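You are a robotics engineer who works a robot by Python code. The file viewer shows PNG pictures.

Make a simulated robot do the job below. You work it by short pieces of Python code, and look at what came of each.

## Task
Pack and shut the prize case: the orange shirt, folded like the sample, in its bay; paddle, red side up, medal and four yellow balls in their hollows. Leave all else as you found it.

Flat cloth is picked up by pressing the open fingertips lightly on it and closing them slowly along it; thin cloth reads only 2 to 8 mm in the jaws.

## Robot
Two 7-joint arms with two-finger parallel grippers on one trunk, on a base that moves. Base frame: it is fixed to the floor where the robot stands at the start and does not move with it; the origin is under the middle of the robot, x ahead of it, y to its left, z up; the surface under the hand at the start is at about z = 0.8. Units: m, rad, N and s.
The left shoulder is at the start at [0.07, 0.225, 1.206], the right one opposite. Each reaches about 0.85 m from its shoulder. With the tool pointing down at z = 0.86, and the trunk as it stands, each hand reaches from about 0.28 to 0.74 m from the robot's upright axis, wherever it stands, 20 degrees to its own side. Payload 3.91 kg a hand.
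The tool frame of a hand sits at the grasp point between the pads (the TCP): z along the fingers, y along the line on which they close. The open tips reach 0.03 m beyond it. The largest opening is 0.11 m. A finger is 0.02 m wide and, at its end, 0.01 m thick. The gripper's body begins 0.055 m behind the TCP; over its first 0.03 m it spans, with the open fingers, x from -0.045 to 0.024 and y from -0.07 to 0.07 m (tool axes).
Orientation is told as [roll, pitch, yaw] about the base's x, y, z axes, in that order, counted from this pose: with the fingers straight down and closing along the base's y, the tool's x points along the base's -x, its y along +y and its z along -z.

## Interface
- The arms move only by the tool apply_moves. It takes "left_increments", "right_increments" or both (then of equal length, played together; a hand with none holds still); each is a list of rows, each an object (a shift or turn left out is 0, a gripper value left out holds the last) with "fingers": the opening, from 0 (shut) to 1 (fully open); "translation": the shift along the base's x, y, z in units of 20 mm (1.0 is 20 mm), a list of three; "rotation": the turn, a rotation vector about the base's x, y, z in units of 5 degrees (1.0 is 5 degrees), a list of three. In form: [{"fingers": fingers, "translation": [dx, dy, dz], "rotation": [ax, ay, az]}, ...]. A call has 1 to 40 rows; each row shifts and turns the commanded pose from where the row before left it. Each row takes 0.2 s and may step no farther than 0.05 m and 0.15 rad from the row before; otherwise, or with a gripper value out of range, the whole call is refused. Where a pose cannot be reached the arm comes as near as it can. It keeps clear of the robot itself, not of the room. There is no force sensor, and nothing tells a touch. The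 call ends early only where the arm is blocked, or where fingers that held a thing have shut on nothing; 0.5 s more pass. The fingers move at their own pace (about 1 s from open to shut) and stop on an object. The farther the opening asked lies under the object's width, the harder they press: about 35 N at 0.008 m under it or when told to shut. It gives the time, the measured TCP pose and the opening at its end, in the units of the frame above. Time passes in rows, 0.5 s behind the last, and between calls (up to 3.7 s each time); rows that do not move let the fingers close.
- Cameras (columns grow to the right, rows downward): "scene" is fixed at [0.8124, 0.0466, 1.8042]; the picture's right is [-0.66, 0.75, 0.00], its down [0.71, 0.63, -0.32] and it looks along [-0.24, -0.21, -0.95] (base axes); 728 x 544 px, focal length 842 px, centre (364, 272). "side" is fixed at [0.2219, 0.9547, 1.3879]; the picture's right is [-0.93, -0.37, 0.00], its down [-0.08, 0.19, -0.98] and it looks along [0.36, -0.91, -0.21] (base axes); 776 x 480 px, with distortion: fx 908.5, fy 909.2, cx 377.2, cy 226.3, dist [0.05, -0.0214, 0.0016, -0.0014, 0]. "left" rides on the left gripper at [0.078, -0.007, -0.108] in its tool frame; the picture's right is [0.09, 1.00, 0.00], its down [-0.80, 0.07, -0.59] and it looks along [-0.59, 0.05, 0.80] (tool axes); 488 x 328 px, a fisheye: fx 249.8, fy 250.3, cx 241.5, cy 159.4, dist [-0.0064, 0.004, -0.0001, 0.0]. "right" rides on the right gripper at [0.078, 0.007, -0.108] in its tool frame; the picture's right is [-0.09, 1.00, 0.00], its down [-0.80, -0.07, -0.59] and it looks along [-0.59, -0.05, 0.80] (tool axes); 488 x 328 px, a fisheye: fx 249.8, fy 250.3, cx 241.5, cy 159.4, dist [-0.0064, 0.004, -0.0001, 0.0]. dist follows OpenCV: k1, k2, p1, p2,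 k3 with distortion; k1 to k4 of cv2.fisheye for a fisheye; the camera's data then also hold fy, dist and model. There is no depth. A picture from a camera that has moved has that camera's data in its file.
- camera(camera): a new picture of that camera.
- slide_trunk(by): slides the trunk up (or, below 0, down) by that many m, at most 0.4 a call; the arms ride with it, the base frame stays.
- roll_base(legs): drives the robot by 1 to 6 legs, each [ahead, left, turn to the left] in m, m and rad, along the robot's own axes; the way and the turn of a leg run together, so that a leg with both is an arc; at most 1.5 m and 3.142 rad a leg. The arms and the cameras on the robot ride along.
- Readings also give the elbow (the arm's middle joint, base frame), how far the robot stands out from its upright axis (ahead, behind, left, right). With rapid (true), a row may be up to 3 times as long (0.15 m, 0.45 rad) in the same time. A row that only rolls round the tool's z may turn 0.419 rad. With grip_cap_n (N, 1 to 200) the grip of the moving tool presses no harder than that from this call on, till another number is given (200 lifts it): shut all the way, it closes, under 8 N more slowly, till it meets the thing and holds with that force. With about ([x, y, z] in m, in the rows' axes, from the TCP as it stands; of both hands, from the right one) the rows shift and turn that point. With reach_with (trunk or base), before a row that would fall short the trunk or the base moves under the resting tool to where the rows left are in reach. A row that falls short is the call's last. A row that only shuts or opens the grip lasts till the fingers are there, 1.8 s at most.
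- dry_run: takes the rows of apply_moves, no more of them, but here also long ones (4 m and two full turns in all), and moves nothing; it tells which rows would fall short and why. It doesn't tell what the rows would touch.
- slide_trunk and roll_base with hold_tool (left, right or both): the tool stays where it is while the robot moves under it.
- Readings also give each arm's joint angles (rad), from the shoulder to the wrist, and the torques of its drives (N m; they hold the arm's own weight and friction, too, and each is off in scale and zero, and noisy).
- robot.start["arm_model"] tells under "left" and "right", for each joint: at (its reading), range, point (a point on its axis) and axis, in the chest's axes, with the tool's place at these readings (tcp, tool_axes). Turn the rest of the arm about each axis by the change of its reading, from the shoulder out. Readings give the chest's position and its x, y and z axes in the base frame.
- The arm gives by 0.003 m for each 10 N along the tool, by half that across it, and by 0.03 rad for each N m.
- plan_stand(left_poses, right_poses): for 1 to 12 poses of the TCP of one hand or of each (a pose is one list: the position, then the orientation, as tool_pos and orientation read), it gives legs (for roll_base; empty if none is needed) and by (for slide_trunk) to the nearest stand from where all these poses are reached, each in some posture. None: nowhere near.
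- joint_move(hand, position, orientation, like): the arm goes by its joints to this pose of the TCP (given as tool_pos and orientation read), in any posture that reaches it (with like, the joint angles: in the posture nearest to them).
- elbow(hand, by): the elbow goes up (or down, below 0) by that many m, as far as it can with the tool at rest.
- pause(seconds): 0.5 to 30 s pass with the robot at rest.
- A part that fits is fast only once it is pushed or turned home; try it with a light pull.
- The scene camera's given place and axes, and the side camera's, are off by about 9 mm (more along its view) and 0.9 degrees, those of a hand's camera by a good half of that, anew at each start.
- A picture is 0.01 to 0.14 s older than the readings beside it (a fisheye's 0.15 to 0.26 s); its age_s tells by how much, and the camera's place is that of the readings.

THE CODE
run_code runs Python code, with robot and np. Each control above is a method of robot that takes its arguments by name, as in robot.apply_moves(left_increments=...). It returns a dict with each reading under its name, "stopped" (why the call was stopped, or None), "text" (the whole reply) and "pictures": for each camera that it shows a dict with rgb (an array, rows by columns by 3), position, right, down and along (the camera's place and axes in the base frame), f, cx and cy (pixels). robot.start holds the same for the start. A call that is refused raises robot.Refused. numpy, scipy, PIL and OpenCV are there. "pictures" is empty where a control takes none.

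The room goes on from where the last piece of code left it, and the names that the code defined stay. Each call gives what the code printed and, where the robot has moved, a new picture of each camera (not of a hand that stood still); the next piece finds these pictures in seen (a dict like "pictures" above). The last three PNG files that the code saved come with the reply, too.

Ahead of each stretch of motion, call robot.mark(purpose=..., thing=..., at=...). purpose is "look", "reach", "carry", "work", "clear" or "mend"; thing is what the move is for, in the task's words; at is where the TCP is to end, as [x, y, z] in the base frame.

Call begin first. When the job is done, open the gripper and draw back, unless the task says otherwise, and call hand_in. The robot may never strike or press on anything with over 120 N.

Request:
begin()

```text
The code runs in /workdir/runs/start0.
time: 0.0
left_tool_pos: [0.4714, 0.1459, 1.2161]
left_orientation: [-0.002, 0.002, 0.0]
left_finger_gap: 0.11
left_joint angles: [2.702, 0.325, -2.32, 1.609, -1.349, 1.023, 2.552]
left_joint torques: [12.96, 0.38, 3.61, -6.62, -0.29, 0.3, 0.07]
left_elbow: [0.205, 0.307, 1.462]
right_tool_pos: [0.4694, -0.2036, 1.1612]
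right_orientation: [0.004, -0.004, 0.0]
right_finger_gap: 0.11
right_joint angles: [-0.59, 2.553, 0.935, 1.735, -1.463, 0.756, 2.498]
right_joint torques: [13.42, 1.26, 6.17, -5.2, -0.02, 0.05, 0.06]
right_elbow: [0.223, -0.378, 1.414]
trunk travel left (down, up): [-0.701, 0.239]
robot x, y, heading: [0.0008, -0.0012, 0.0]
stands out: [0.52, 0.26, 0.38, 0.46]
chest position: [0.0046, -0.0005, 1.206]
chest axes: [[1.0, 0.0, -0.0038], [0.0, 1.0, 0.0004], [0.0038, -0.0004, 1.0]]
at 0 s; pictures: scene, right, left, side
```

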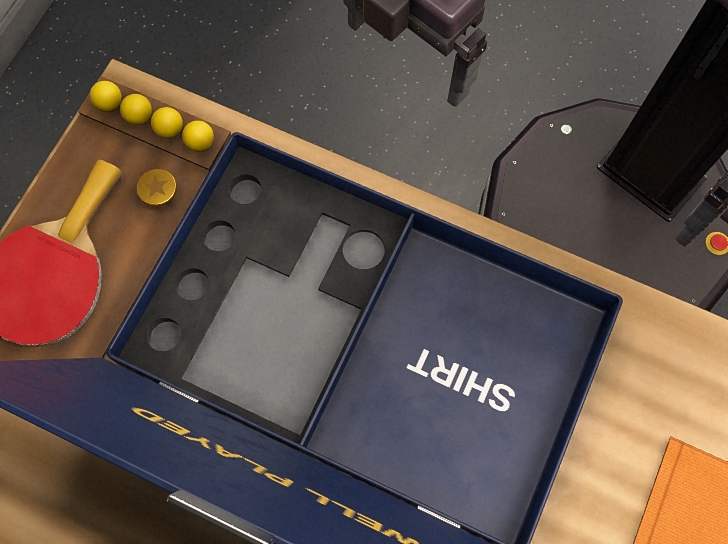

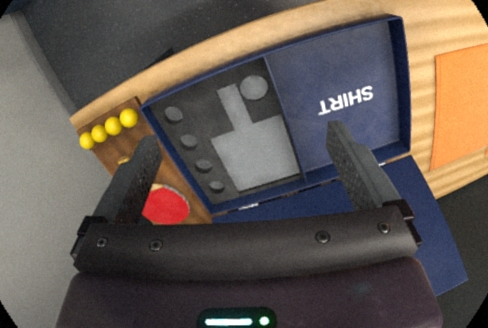

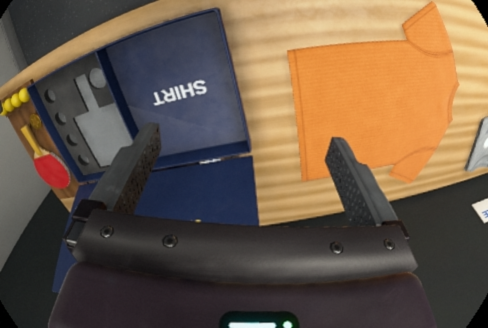

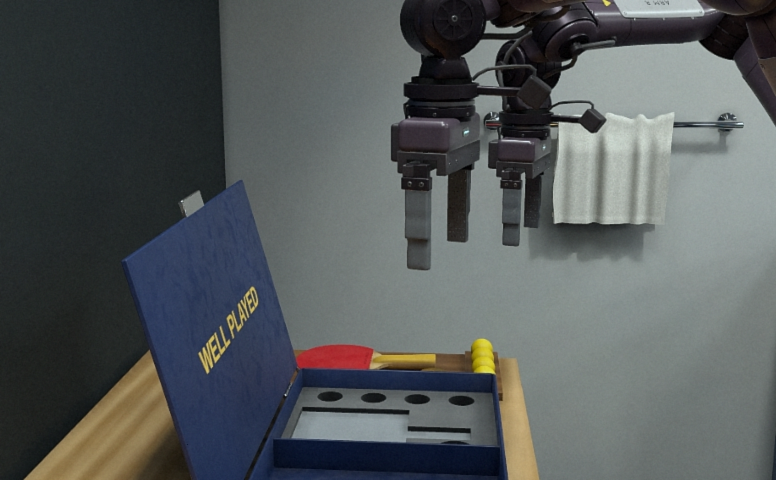

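```python
import cv2, json
from PIL import Image
print(robot.start.keys())
for k,v in robot.start['pictures'].items():
    print(k,{a:(b if a!='rgb' else b.shape) for a,b in v.items()})
print(robot.start['arm_model'])
print([m for m in dir(robot) if not m.startswith('_')])
P0=robot.start['pictures']
def save(img,name,s=2):
    Image.fromarray(img).resize((int(img.shape[1]*s),int(img.shape[0]*s)),Image.BICUBIC).save(name)
save(P0['left']['rgb'],'l0.png',3); save(P0['right']['rgb'],'r0.png',3); save(P0['scene']['rgb'],'s0.png',2)
```

```text
dict_keys(['stopped', 'text', 'time', 'left_tool_pos', 'left_orientation', 'left_finger_gap', 'left_joint angles', 'left_joint torques', 'left_elbow', 'right_tool_pos', 'right_orientation', 'right_finger_gap', 'right_joint angles', 'right_joint torques', 'right_elbow', 'trunk travel left (down, up)', 'robot x, y, heading', 'stands out', 'chest position', 'chest axes', 'pictures', 'arm_model'])
scene {'position': array([0.8124, 0.0466, 1.8042]), 'right': array([-0.6622,  0.7493,  0.    ]), 'down': array([ 0.7103,  0.6278, -0.3182]), 'along': array([-0.2384, -0.2107, -0.948 ]), 'f': 841.7, 'cx': 364.0, 'cy': 272.0, 'age_s': 0.034, 'rgb': (544, 728, 3)}
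right {'position': array([ 0.3913, -0.1969,  1.2691]), 'right': array([0.0881, 0.9961, 0.0047]), 'down': array([ 0.799 , -0.0735,  0.5967]), 'along': array([ 0.5948, -0.0488, -0.8024]), 'f': 249.8, 'cx': 241.5, 'cy': 159.4, 'fy': 250.3, 'dist': array([-0.0064,  0.004 , -0.0001,  0.    ]), 'model': 'fisheye', 'age_s': 0.162, 'rgb': (328, 488, 3)}
left {'position': array([0.3935, 0.1395, 1.3248]), 'right': array([-8.840e-02,  9.961e-01, -3.000e-04]), 'down': array([0.802 , 0.0714, 0.593 ]), 'along': array([ 0.5907,  0.0522, -0.8052]), 'f': 249.8, 'cx': 241.5, 'cy': 159.4, 'fy': 250.3, 'dist': array([-0.0064,  0.004 , -0.0001,  0.    ]), 'model': 'fisheye', 'age_s': 0.211, 'rgb': (328, 488, 3)}
side {'position': array([0.2219, 0.9547, 1.3879]), 'right': array([-0.9295, -0.3688,  0.    ]), 'down': array([-0.0771,  0.1943, -0.9779]), 'along': array([ 0.3607, -0.909 , -0.209 ]), 'f': 908.5, 'cx': 377.2, 'cy': 226.3, 'fy': 909.2, 'dist': array([ 0.05  , -0.0214,  0.0016, -0.0014,  0.    ]), 'model': 'radial', 'age_s': 0.039, 'rgb': (480, 776, 3)}
{'left': {'at': [2.70177, 0.32428, -2.31902, 1.60972, -1.34949, 1.02294, 2.55185], 'range': [[-1.15192, 2.96706], [-0.40143, 2.56563], [-2.56563, 2.56563], [0.03491, 2.51327], [-1.46608, 1.46608], [-2.00713, 2.00713], [-3.00197, 3.00197]], 'point': [[0.0654, 0.1555, 0.0004], [0.0654, 0.2255, 0.0004], [0.1014, 0.2542, 0.0777], [0.1998, 0.3072, 0.2566], [0.4076, 0.1117, 0.2427], [0.461, 0.1472, 0.2038], [0.4613, 0.1471, 0.1488]], 'axis': [[0.0, -1.0, 0.0004], [-0.9064, 0.0002, 0.4223], [-0.4003, -0.3189, -0.8591], [0.5728, 0.6447, -0.5062], [-0.4279, -0.2916, -0.8555], [-0.5564, 0.8309, -0.0049], [-0.0057, 0.0021, 1.0]], 'slides': [False, False, False, False, False, False, False], 'tcp': [0.4621, 0.1468, 0.0139], 'tool_axes': [[-1.0, -0.0003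, -0.0057], [-0.0003, 1.0, -0.0021], [0.0057, -0.0021, -1.0]]}, 'right': {'at': [-0.58905, 2.55254, 0.93515, 1.73521, -1.46206, 0.75625, 2.49826], 'range': [[-1.15192, 2.96706], [-0.40143, 2.56563], [-2.56563, 2.56563], [0.03491, 2.51327], [-1.46608, 1.46608], [-2.00713, 2.00713], [-3.00197, 3.00197]], 'point': [[0.0654, -0.1545, 0.0005], [0.0654, -0.2245, 0.0005], [0.1067, -0.2745, 0.0629], [0.218, -0.3777, 0.2094], [0.4167, -0.1725, 0.2034], [0.4584, -0.2032, 0.1492], [0.459, -0.2031, 0.0942]], 'axis': [[0.0, -1.0, 0.0004], [-0.8336, 0.0002, 0.5524], [0.4593, -0.5553, 0.6933], [-0.4885, 0.494, 0.7193], [0.5745, -0.4384, 0.6912], [0.5999, 0.8001, 0.0088], [0.0108, 0.0029, -0.9999]], 'slides': [False, False, False, False, False, False, False], 'tcp': [0.4605, -0.2027, -0.0408], 'tool_axes': [[-0.9999, 0.0001, -0.0108], [0.0001, 1.0, 0.0029], [0.0108, 0.0029, -0.9999]]}}
['Refused', 'start']
at 0 s; pictures: l0.png, r0.png, s0.png
```

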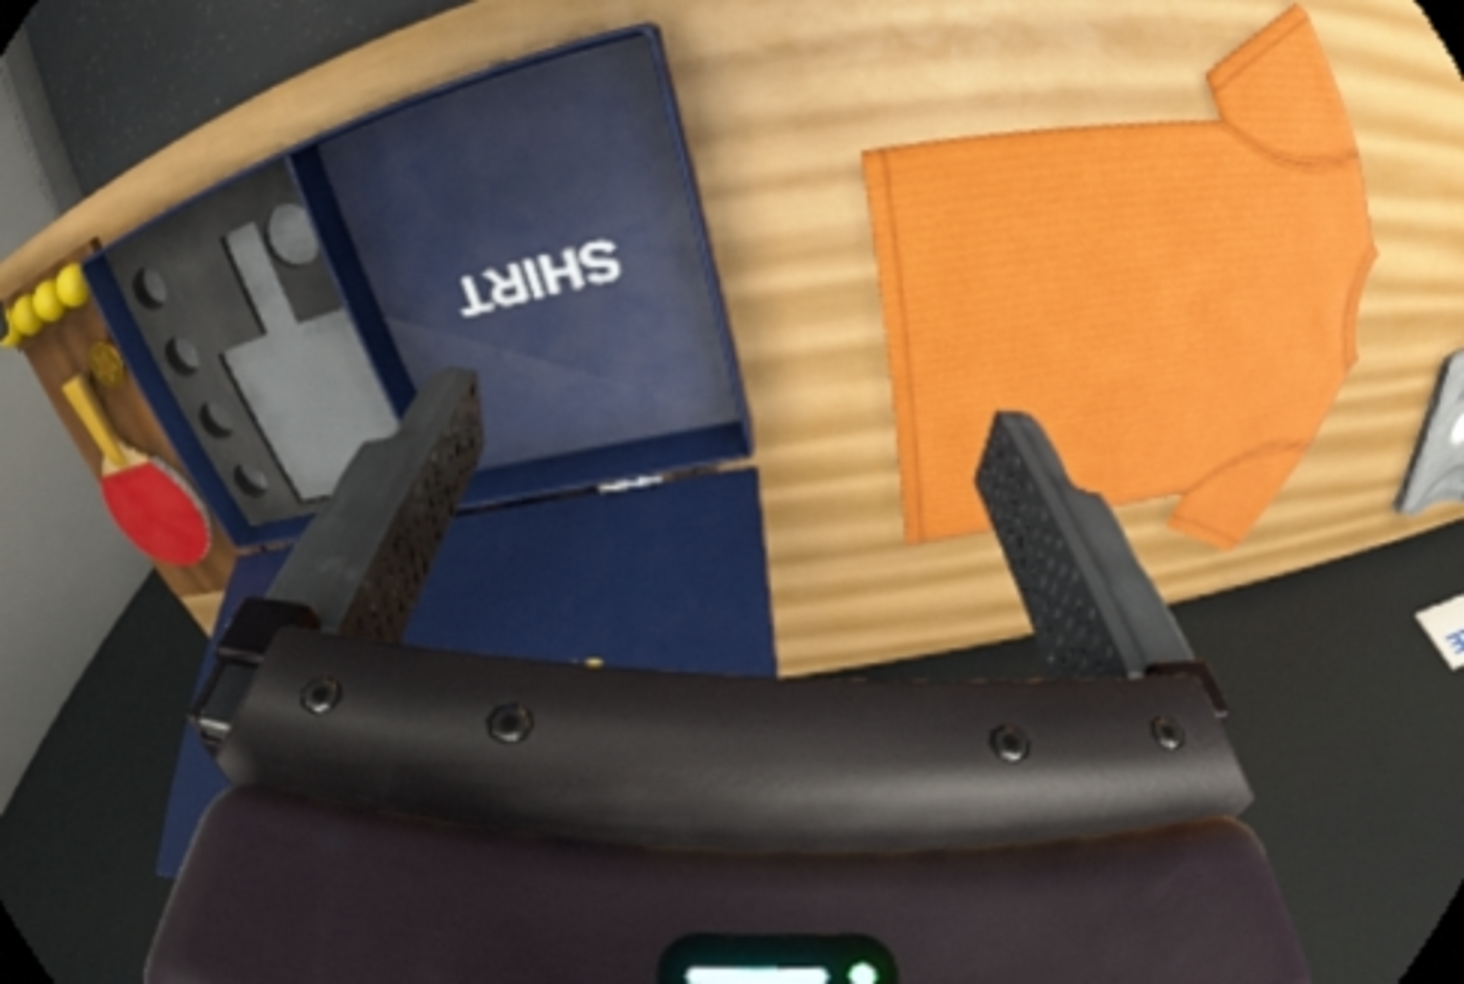

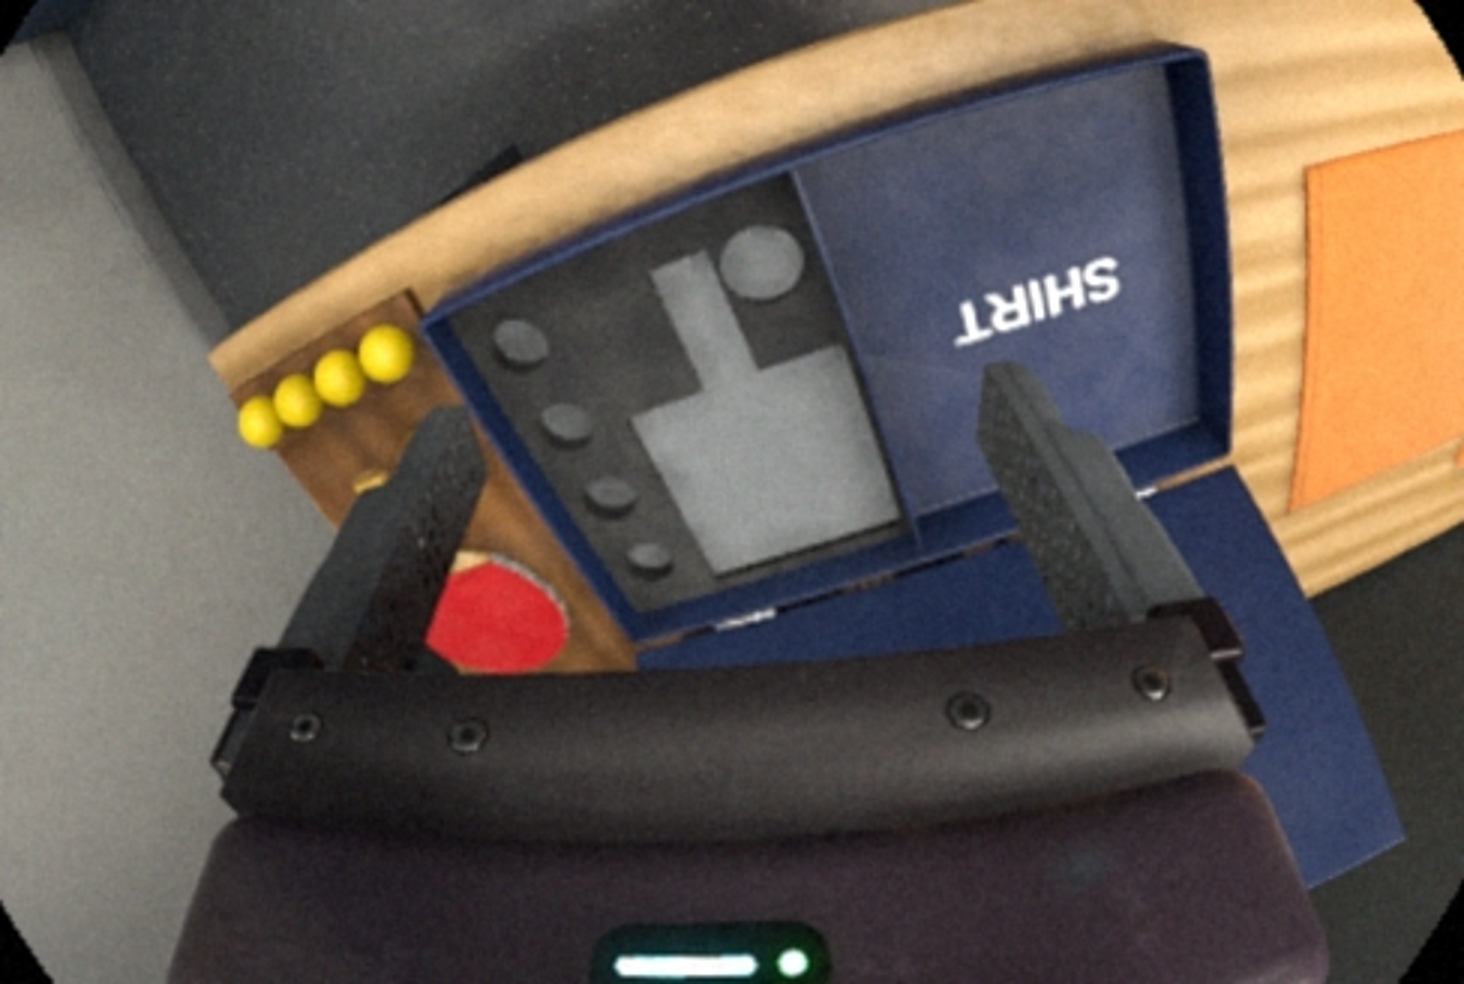

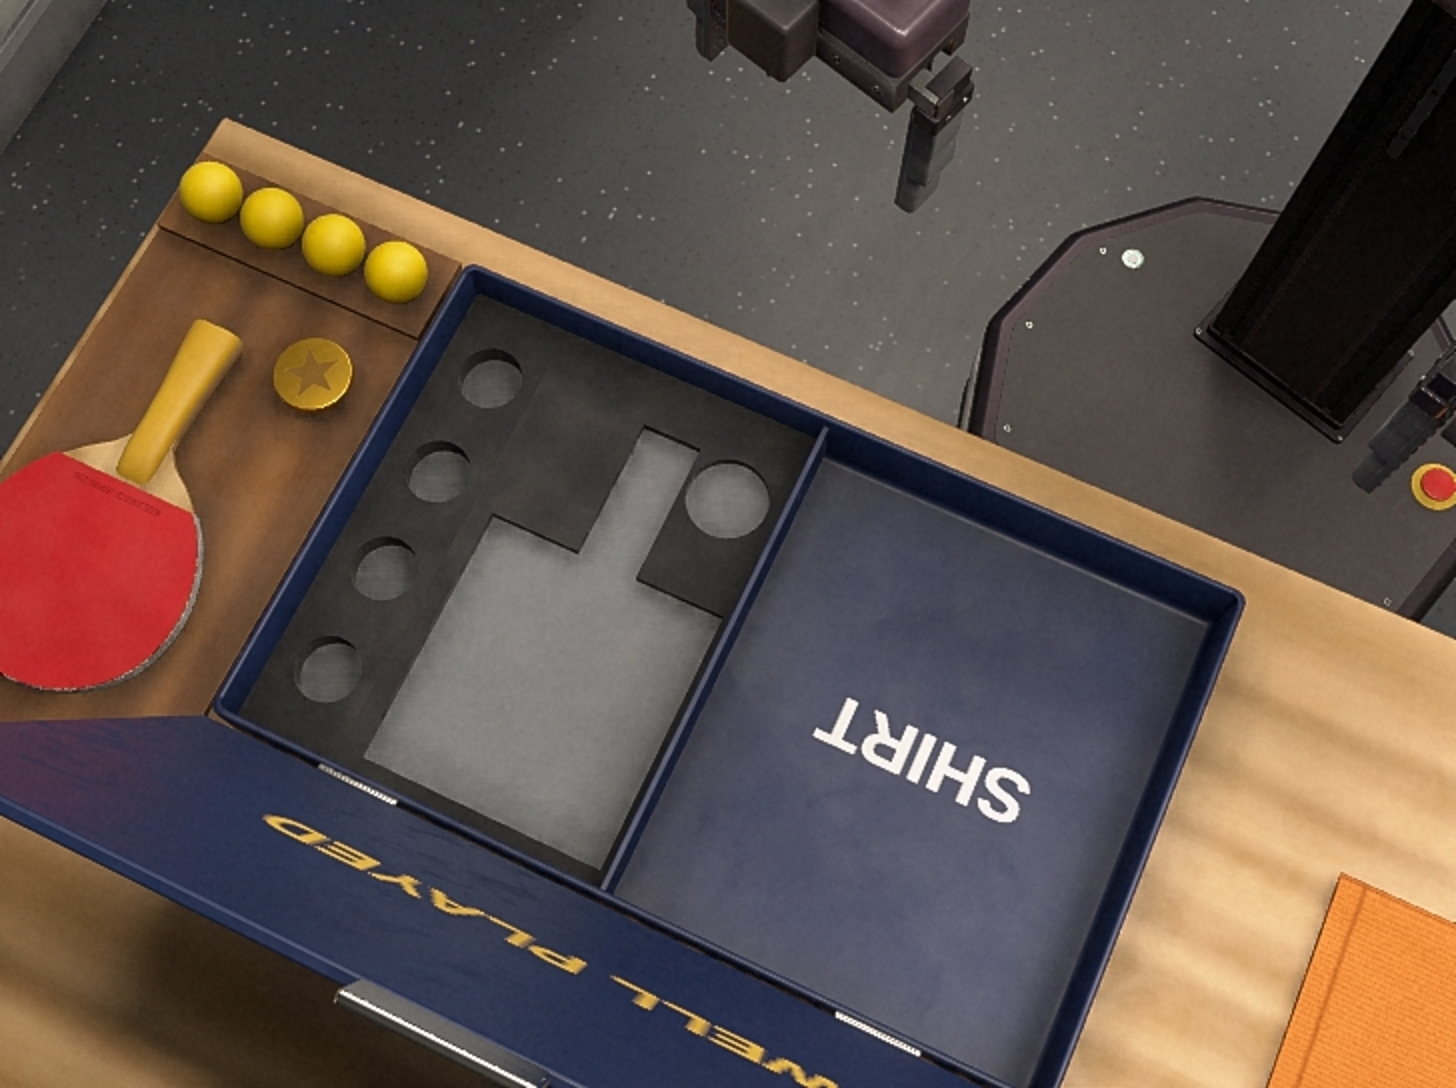

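```python
def Rcam(c):
    R=np.array([c['right'],c['down'],c['along']],float)
    u,s,vt=np.linalg.svd(R); return u@vt
def proj(c,P):
    P=np.asarray(P,float); sh=P.shape[:-1]
    Q=(P.reshape(-1,3)-c['position'])@Rcam(c).T
    fx=c['f']; fy=c.get('fy',fx); m=c.get('model')
    if m=='fisheye':
        r=np.hypot(Q[:,0],Q[:,1]); th=np.arctan2(r,Q[:,2]); k=c['dist']
        td=th*(1+k[0]*th**2+k[1]*th**4+k[2]*th**6+k[3]*th**8)
        x=Q[:,0]/np.maximum(r,1e-9)*td; y=Q[:,1]/np.maximum(r,1e-9)*td
    else:
        z=np.where(Q[:,2]>1e-3,Q[:,2],1e-3)
        x=Q[:,0]/z; y=Q[:,1]/z
        if m=='radial':
            k1,k2,p1,p2,k3=c['dist']; r2=np.minimum(x*x+y*y,2); d=1+k1*r2+k2*r2**2+k3*r2**3
            x,y=x*d+2*p1*x*y+p2*(r2+2*x*x), y*d+p1*(r2+2*y*y)+2*p2*x*y
    return np.stack([fx*x+c['cx'],fy*y+c['cy']],-1).reshape(*sh,2)
def ray(c,uv):
    fx=c['f']; fy=c.get('fy',fx); m=c.get('model')
    x=(uv[0]-c['cx'])/fx; y=(uv[1]-c['cy'])/fy
    if m=='fisheye':
        td=np.hypot(x,y); th=td; k=c['dist']
        for _ in range(10): th=td/(1+k[0]*th**2+k[1]*th**4+k[2]*th**6+k[3]*th**8)
        d=np.array([x/max(td,1e-9)*np.sin(th),y/max(td,1e-9)*np.sin(th),np.cos(th)])
    elif m=='radial':
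        p=cv2.undistortPoints(np.array([[uv]],float),np.array([[fx,0,c['cx']],[0,fy,c['cy']],[0,0,1]]),np.array(c['dist']))[0,0]
        d=np.array([p[0],p[1],1])
    else: d=np.array([x,y,1.])
    d=Rcam(c).T@d; return d/np.linalg.norm(d)
def onz(c,uv,z):
    d=ray(c,uv); return c['position']+d*(z-c['position'][2])/d[2]
def tri(obs):
    A=np.zeros((3,3)); b=np.zeros(3)
    for c,uv in obs:
        d=ray(c,uv); M=np.eye(3)-np.outer(d,d); A+=M; b+=M@c['position']
    p=np.linalg.solve(A,b)
    return p,[np.round(proj(c,p)-uv,1) for c,uv in obs]
def ortho(c,z,xr,yr,res=0.001,name=None,yaw=0,grid=0.05,org=(0,0)):
    # picture: up = +x, left = +y (in frame turned by yaw about org)
    xs=np.arange(xr[1],xr[0],-res); ys=np.arange(yr[1],yr[0],-res)
    X,Y=np.meshgrid(xs,ys,indexing='ij')
    cs,sn=np.cos(yaw),np.sin(yaw)
    P=np.stack([org[0]+cs*X-sn*Y,org[1]+sn*X+cs*Y,np.full_like(X,z)],-1)
    uv=proj(c,P).astype(np.float32)
    im=cv2.remap(np.ascontiguousarray(c['rgb']),uv[...,0],uv[...,1],cv2.INTER_CUBIC)
    if grid:
        ov=im.copy()
        for g in np.arange(np.ceil(xr[0]/grid),xr[1]/grid+.001):
            r=int(round((xr[1]-g*grid)/res)); cv2.line(ov,(0,r),(im.shape[1],r),(0,255,255),1)
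        for g in np.arange(np.ceil(yr[0]/grid),yr[1]/grid+.001):
            q=int(round((yr[1]-g*grid)/res)); cv2.line(ov,(q,0),(q,im.shape[0]),(0,255,255),1)
        im=cv2.addWeighted(ov,0.3,im,0.7,0)
        for g in np.arange(np.ceil(xr[0]/grid),xr[1]/grid+.001):
            r=int(round((xr[1]-g*grid)/res)); cv2.putText(im,'%.2f'%(g*grid),(0,r-2),0,0.4,(255,255,255),1)
        for g in np.arange(np.ceil(yr[0]/grid),yr[1]/grid+.001):
            q=int(round((yr[1]-g*grid)/res)); cv2.putText(im,'%.2f'%(g*grid),(q+1,12),0,0.4,(255,255,255),1)
    if name: Image.fromarray(im).save(name)
    return im
ortho(P0['left'],0.8,(0.1,1.1),(-0.4,1.1),name='a.png',grid=0.1)
ortho(P0['right'],0.8,(0.1,1.1),(-0.8,0.6),name='b.png',grid=0.1)
ortho(P0['scene'],0.8,(0.1,1.1),(-0.8,0.6),name='c.png',grid=0.1);
```

```text
at 0 s; pictures: a.png, b.png, c.png
```

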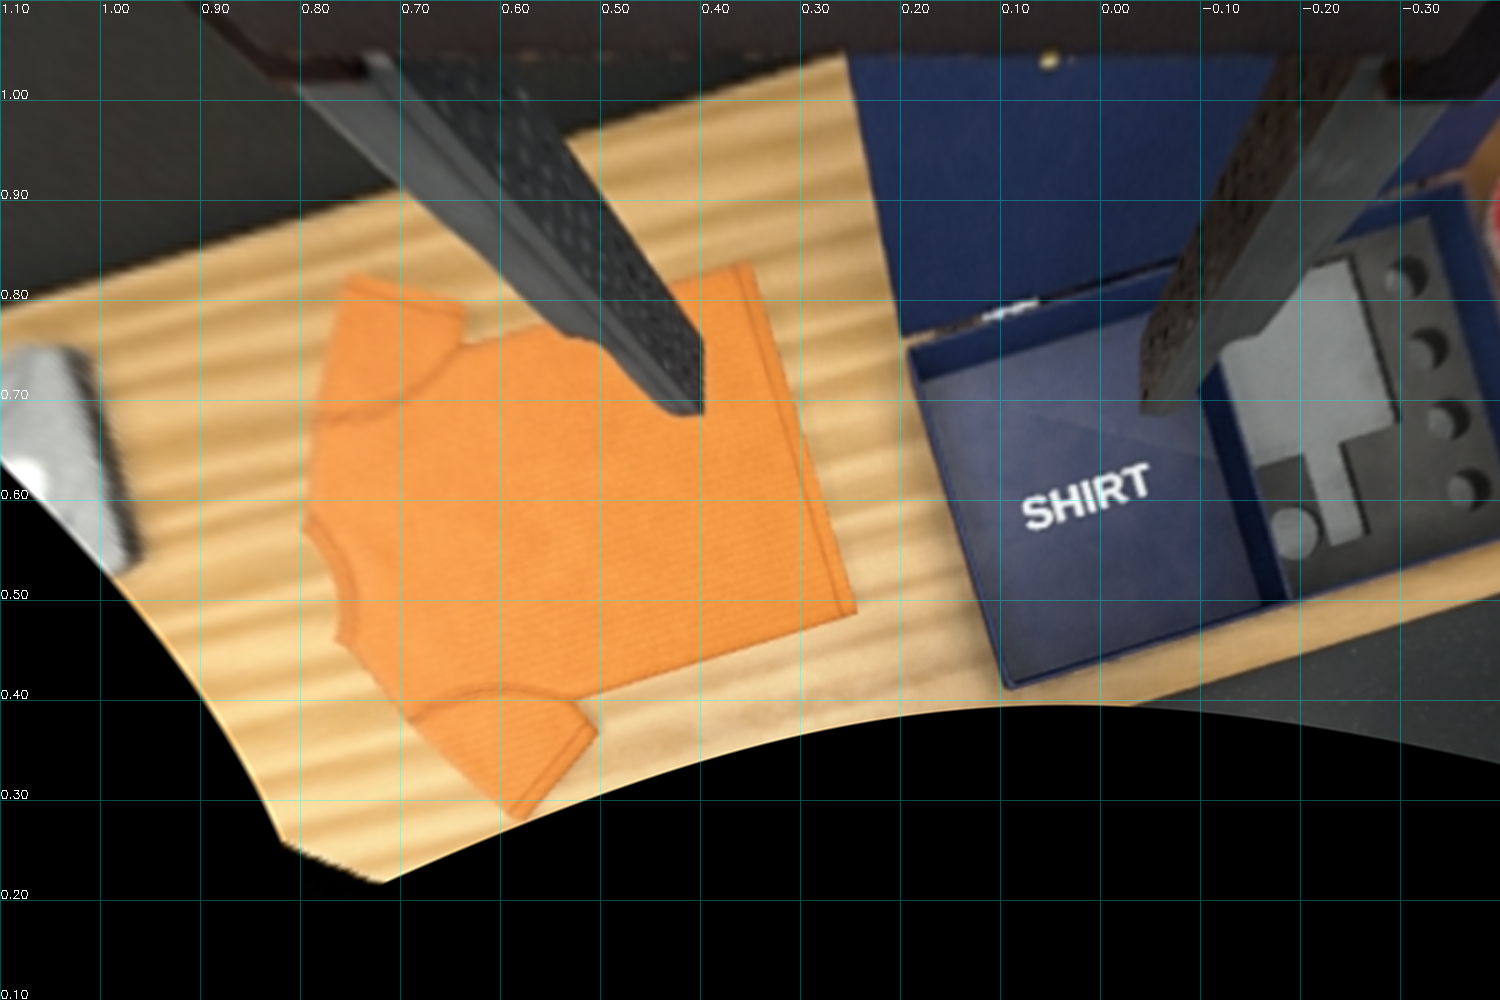

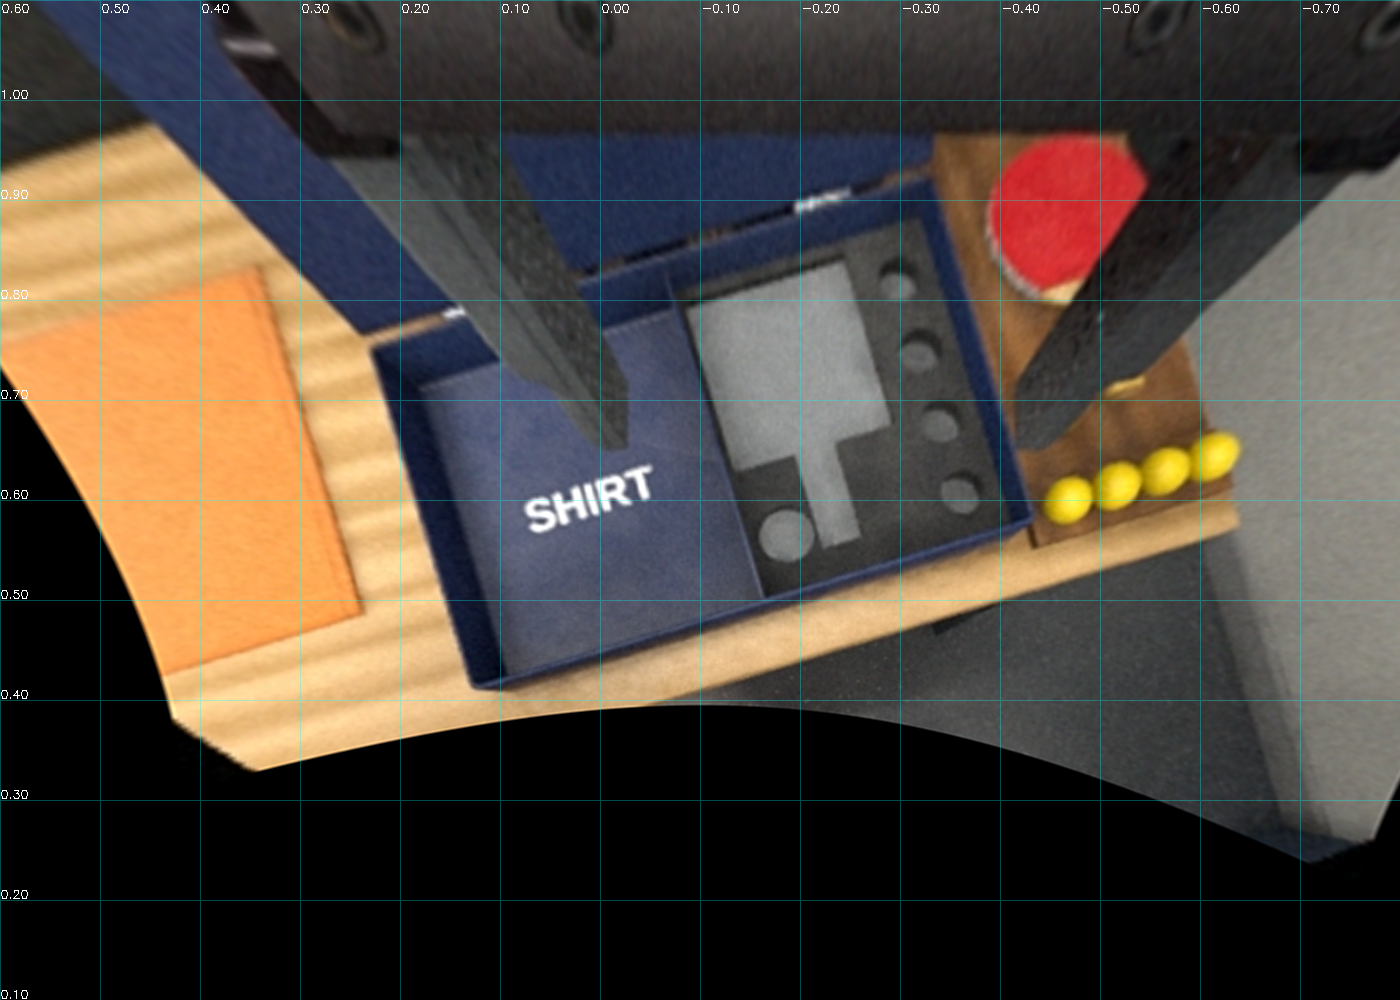

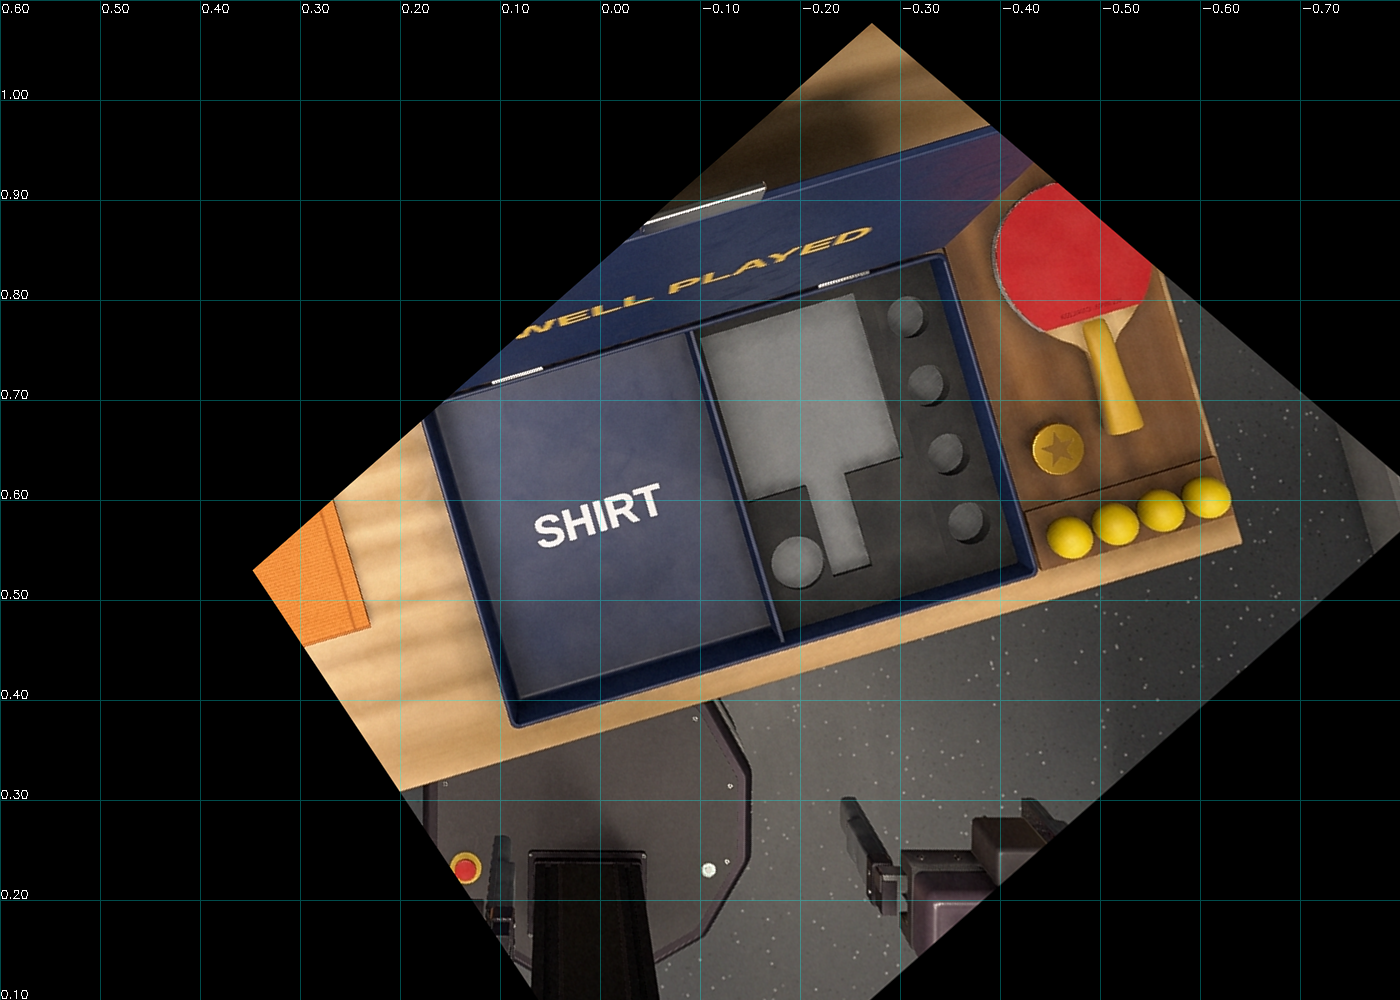

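```python
def crop(c,x0,y0,x1,y1,s,name,step=10,gain=1.0,gamma=1.0,pts=None):
    img=c['rgb'] if isinstance(c,dict) else c
    a=img[y0:y1,x0:x1].astype(float)/255
    a=(np.clip(a*gain,0,1)**gamma*255).astype(np.uint8)
    im=cv2.resize(a,None,fx=s,fy=s,interpolation=cv2.INTER_CUBIC)
    for x in range((x0//step+1)*step,x1,step):
        q=int((x-x0+0.5)*s); cv2.line(im,(q,0),(q,6),(0,255,255),1)
        if x%(2*step)==0: cv2.putText(im,str(x),(q-10,18),0,0.4,(0,255,255),1)
    for y in range((y0//step+1)*step,y1,step):
        q=int((y-y0+0.5)*s); cv2.line(im,(0,q),(6,q),(0,255,255),1)
        if y%(2*step)==0: cv2.putText(im,str(y),(8,q+4),0,0.4,(0,255,255),1)
    if pts is not None:
        for p in np.array(pts).reshape(-1,2):
            cv2.circle(im,(int((p[0]-x0+.5)*s),int((p[1]-y0+.5)*s)),2,(0,255,0),-1)
    if name: Image.fromarray(im).save(name)
    return im
crop(P0['side'],250,320,560,480,5,'a.png',gamma=0.7)
crop(P0['right'],60,40,340,230,5,'b.png',gamma=0.7)
crop(P0['left'],0,0,280,200,5,'c.png',gamma=0.7);
```

```text
at 0 s; pictures: a.png, b.png, c.png
```

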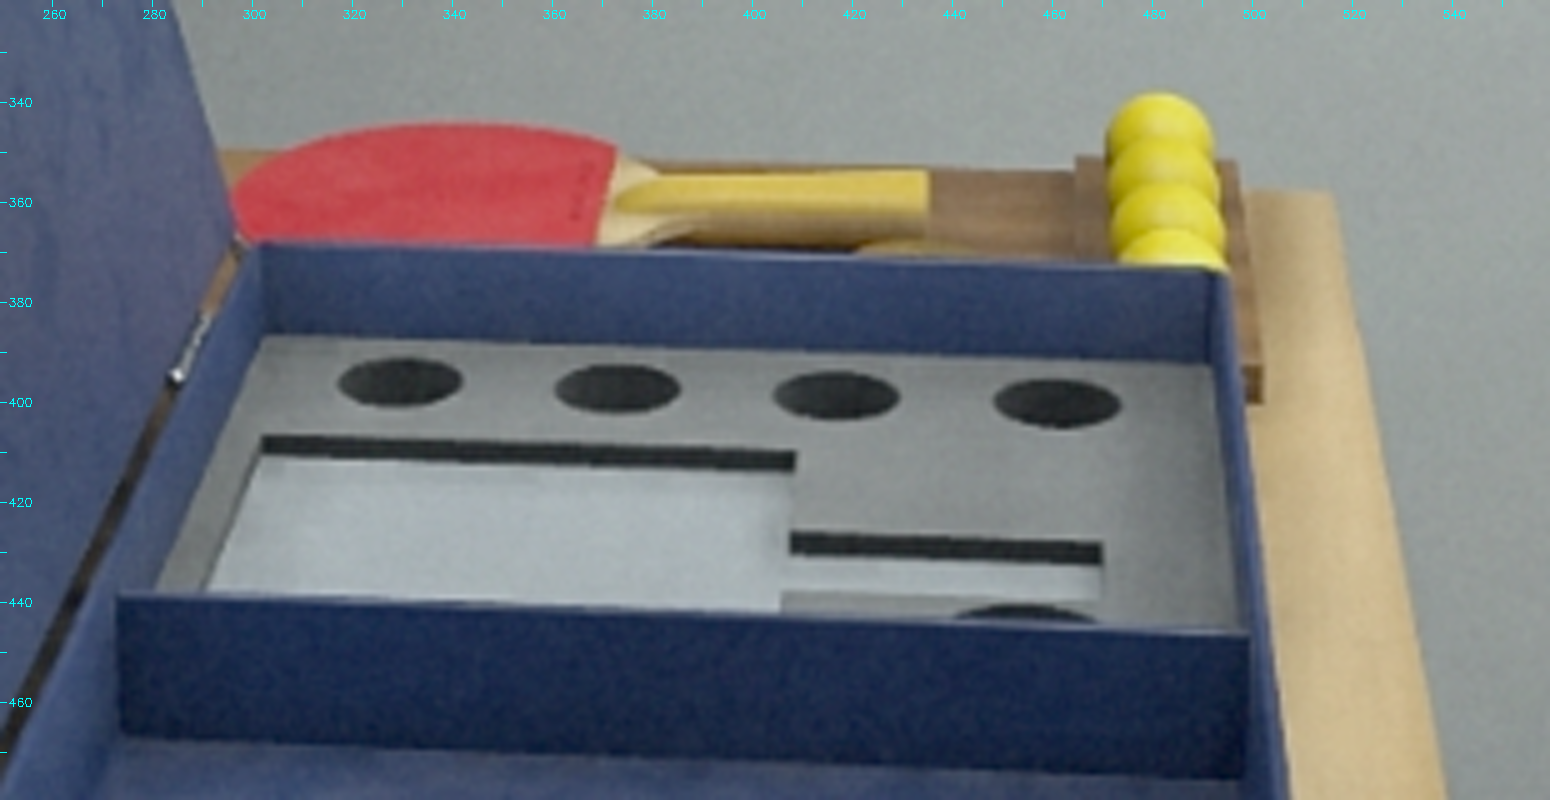

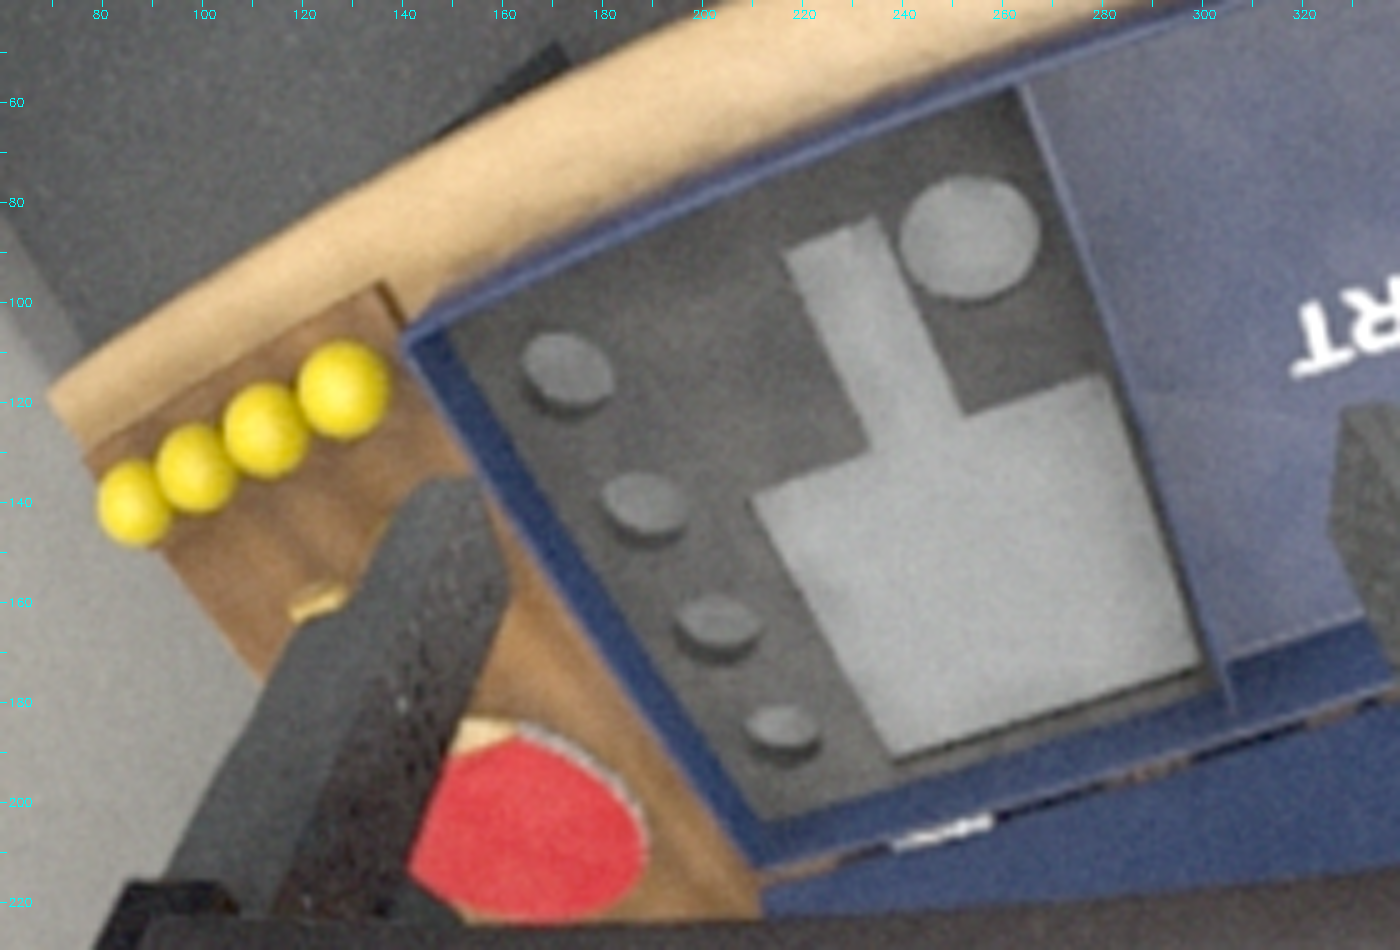

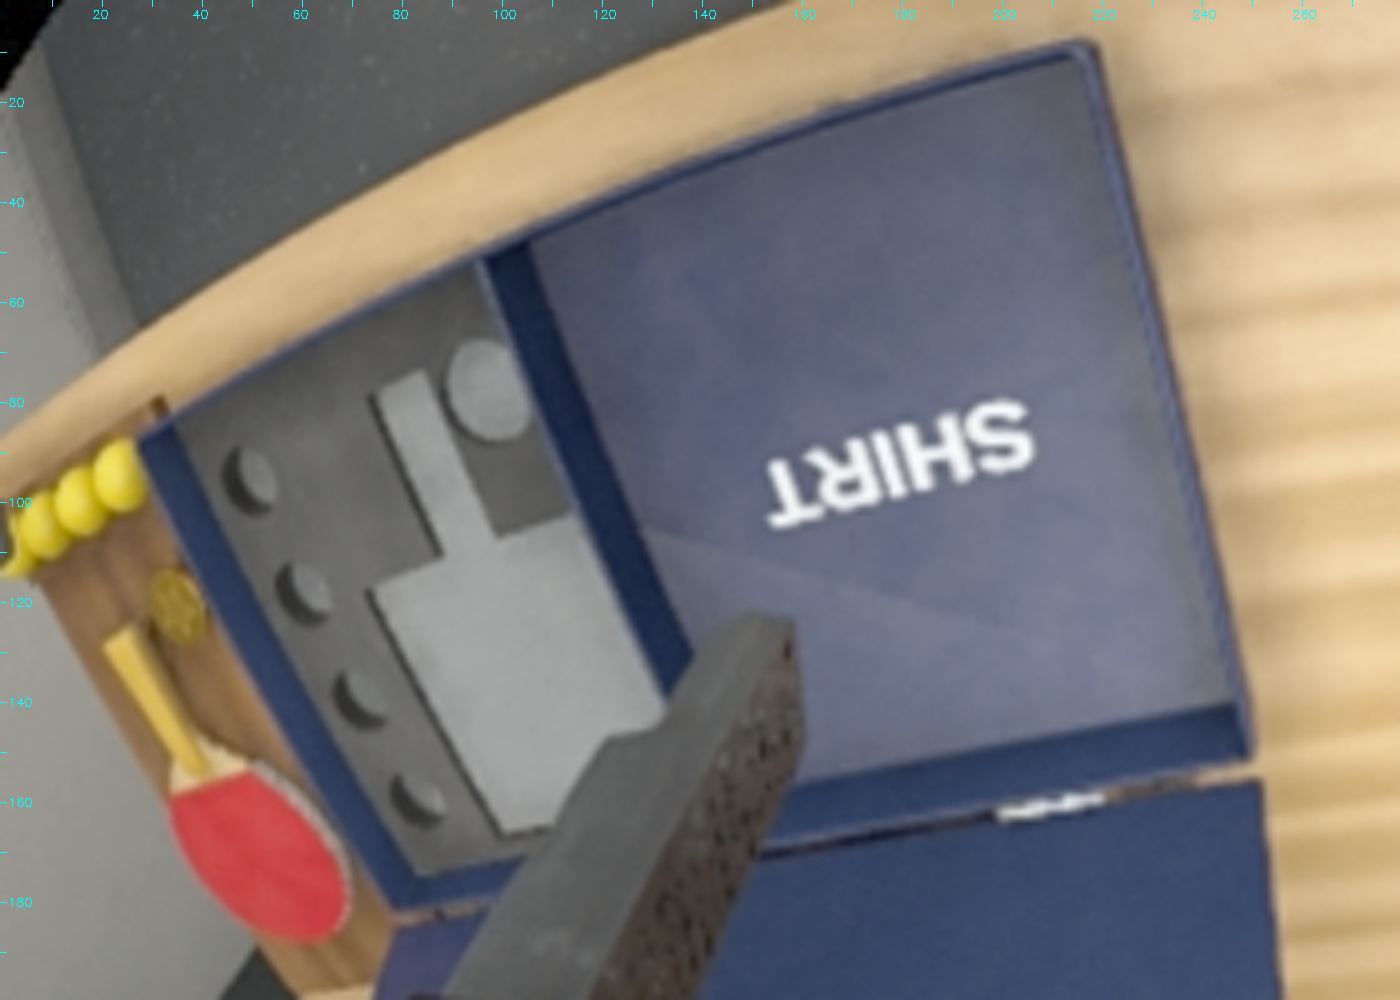

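```python
from scipy.spatial.transform import Rotation as Rot
from scipy.optimize import least_squares
def C(x0,y0,s): return lambda x,y:(x0+x/s-0.5,y0+y/s-0.5)
sd=C(250,320,5); rr=C(60,40,5); ll=C(0,0,5); sc=C(0,0,2); r3=C(0,0,3); l3=C(0,0,3)
OBS={
'ball1':{'scene':sc(396,271.5),'right':rr(343,390),'left':ll(122,476)},
'ball2':{'scene':sc(333,244),'right':rr(266,430)},
'ball3':{'scene':sc(272,218),'right':rr(196,468)},
'ball4':{'scene':sc(211,192),'right':rr(135,503),'side':sd(1160,145)},
'h1':{'scene':sc(491,378),'right':rr(568,375),'left':ll(249,481),'side':sd(1058,403)},
'h2':{'scene':sc(440,472),'right':rr(644,510),'left':ll(303,594),'side':sd(837,396)},
'h3':{'scene':sc(385,569),'right':rr(717,629),'left':ll(360,700),'side':sd(618,389)},
'h4':{'scene':sc(329,669),'right':rr(783,734),'left':ll(416,797),'side':sd(401,382)},
'hm':{'scene':sc(727,499),'right':rr(970,238)},
'p1':{'scene':sc(493,514),'right':rr(749,497),'left':ll(366,589),'side':sd(796,451)},
'p2':{'scene':sc(579,551),'right':rr(871,451),'left':ll(437,556),'side':sd(790,532)},
'p3':{'scene':sc(644,425),'right':rr(784,255),'left':ll(367,394),'side':sd(1102,543)},
'p4':{'scene':sc(700,450),'right':rr(876,214),'left':ll(424,369)},
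'p5':{'scene':sc(637,579),'right':rr(964,417),'left':ll(496,539),'side':sd(781,592)},
'p6':{'scene':sc(364,757),'right':rr(895,766),'left':ll(500,838),'side':sd(261,435)},
'tabc':{'scene':sc(225,118),'right':rr(48,394),'side':sd(1334,192)},
'hem1':{'scene':sc(1341,874),'right':r3(1307,168),'left':l3(862,152)},
'hem2':{'right':r3(1289,513),'left':l3(906,543)},
'cNL':{'scene':sc(1243,597),'right':r3(1204,51),'left':ll(1093,44)},
'cNR':{'scene':sc(469,267),'right':rr(403,340),'left':ll(137,441),'side':sd(1226,270)},
'cFR':{'scene':sc(215,709),'right':rr(755,870),'left':ll(391,910),'side':sd(252,241)},
'cFL':{'right':r3(1231,455),'left':ll(1253,758)},
'hinge1':{'scene':sc(357,783),'right':rr(942,833)},
'hinge2':{'scene':sc(878,1033),'left':ll(1050,807)},
'T':{'scene':sc(813,736),'right':rr(1292,377),'left':ll(770,529)},
'lidL':{'right':r3(1405,838),'side':(123,261)},
'lidR':{'left':l3(158,875),'side':(243,180)},
}
OBS={k:[(P0[n],n,uv) for n,uv in v.items()] for k,v in OBS.items()}
CORR={n:np.zeros(6) for n in P0}
def cc(c,n,corr=None):
    x=(CORR if corr is None else corr)[n]; R=Rcam(c); d=dict(c)
    d['position']=np.array(c['position'])+R.T@x[:3]
    R2=Rot.from_rotvec(x[3:]).as_matrix().T@R
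    d['right'],d['down'],d['along']=R2
    return d
def BA(OBS,sig=0.5,verbose=True):
    names=list(CORR); keys=list(OBS)
    x0=np.concatenate([CORR[n] for n in names]+[tri([(cc(c,n),uv) for c,n,uv in OBS[k]])[0] for k in keys])
    pri={'scene':(0.006,0.009),'side':(0.006,0.009),'left':(0.003,0.005),'right':(0.003,0.005)}
    def f(x):
        co={n:x[6*i:6*i+6] for i,n in enumerate(names)}; r=[]; cache={}
        for j,k in enumerate(keys):
            p=x[24+3*j:27+3*j]
            for c,n,uv in OBS[k]:
                if id(c) not in cache: cache[id(c)]=cc(c,n,co)
                r+=list((proj(cache[id(c)],p)-uv)/sig)
        for n in names: r+=list(co[n][:3]/pri[n][0])+list(co[n][3:]/pri[n][1])
        return np.array(r)
    s=least_squares(f,x0,loss='soft_l1',f_scale=1.5,x_scale=0.01)
    for i,n in enumerate(names): CORR[n]=s.x[6*i:6*i+6]; print(n,np.round(CORR[n],4))
    PT={k:s.x[24+3*j:27+3*j] for j,k in enumerate(keys)}
    if verbose:
        for k in keys: print(k,np.round(PT[k],4),[np.round(proj(cc(c,n),PT[k])-uv,1).tolist() for c,n,uv in OBS[k]])
    return PT
PT=BA(OBS)
```

```text
scene [ 0.0017  0.0066 -0.0047 -0.0064 -0.0035 -0.0011]
right [ 0.0019 -0.0014  0.0002 -0.0016  0.001   0.    ]
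left [-0.0043 -0.0005  0.0004  0.0048 -0.0033  0.0007]
side [ 0.0011 -0.0042 -0.0007  0.0025  0.0011  0.0043]
ball1 [ 0.5839 -0.4438  0.8353] [[-0.1, -0.1], [0.3, 0.0], [-0.1, -0.2]]
ball2 [ 0.5968 -0.4883  0.835 ] [[-0.0, -0.0], [0.1, -0.0]]
ball3 [ 0.6099 -0.5316  0.8355] [[-0.1, -0.2], [0.4, -0.1]]
ball4 [ 0.6231 -0.5762  0.8337] [[-0.2, 0.1], [0.3, -0.5], [0.1, -0.3]]
h1 [ 0.595  -0.3492  0.8267] [[0.2, 0.3], [-0.5, 0.3], [-0.2, -0.3], [0.0, 0.0]]
h2 [ 0.6618 -0.3292  0.8267] [[-0.1, -0.0], [0.3, 0.2], [-0.1, -0.3], [0.1, 0.0]]
h3 [ 0.7289 -0.3099  0.8263] [[0.1, -0.1], [0.0, 0.4], [-0.2, -0.1], [0.0, 0.2]]
h4 [ 0.7954 -0.2902  0.8263] [[0.1, 0.0], [-0.2, 0.4], [-0.1, 0.4], [0.2, 0.3]]
hm [ 0.5556 -0.1845  0.8228] [[0.1, 0.0], [-0.1, 0.0]]
p1 [ 0.6598 -0.2847  0.8264] [[0.3, 0.3], [-0.4, 0.1], [-0.6, 0.1], [0.0, 0.1]]
p2 [ 0.6419 -0.2296  0.826 ] [[-0.3, -0.2], [0.4, -0.4], [0.4, 0.5], [0.1, -0.0]]
p3 [ 0.5542 -0.2552  0.8262] [[0.3, 0.2], [-0.5, -0.1], [-0.0, 0.3], [-0.0, -0.0]]
p4 [ 0.5429 -0.2185  0.8243] [[0.0, -0.0], [-0.0, 0.2], [0.1, -0.2]]
p5 [ 0.6312 -0.1911  0.8254] [[-0.2, -0.4], [0.3, 0.2], [0.4, -0.1], [-0.1, 0.1]]
p6 [ 0.819  -0.2367  0.8266] [[-0.1, -0.1], [0.3, -0.3], [0.0, 0.3], [0.0, 0.0]]
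tabc [ 0.5715 -0.6304  0.8038] [[-0.0, 0.1], [-0.2, -0.5], [-0.3, -0.1]]
hem1 [0.4856 0.2372 0.8027] [[0.1, -0.2], [-0.4, -0.0], [0.3, 0.4]]
hem2 [0.8285 0.3401 0.8056] [[-0.0, 0.0], [0.0, -0.0]]
cNL [0.4083 0.0917 0.8532] [[0.1, 0.4], [0.2, -0.2], [-1.0, -0.2]]
cNR [ 0.5564 -0.3999  0.8577] [[0.3, -0.1], [-0.3, -0.1], [-0.7, -0.2], [-1.2, 0.2]]
cFR [ 0.8564 -0.3111  0.8585] [[-0.1, 0.1], [0.1, 0.2], [0.4, 0.4], [1.0, 0.1]]
cFL [0.707  0.1805 0.8592] [[0.0, -0.0], [-0.0, 0.0]]
hinge1 [ 0.8319 -0.2178  0.8631] [[0.2, 0.1], [-0.7, 0.2]]
hinge2 [0.7407 0.089  0.8615] [[0.1, 0.1], [-0.2, -0.0]]
T [ 0.6309 -0.0495  0.8082] [[-0.6, -0.3], [0.9, 0.0], [0.7, -0.3]]
lidL [0.7926 0.2114 1.1673] [[-0.1, -0.3], [-0.0, -0.2]]
lidR [ 0.9329 -0.2766  1.1708] [[0.3, -1.2], [-0.1, -0.5]]
at 0 s; pictures: none, as the robot has not moved
```

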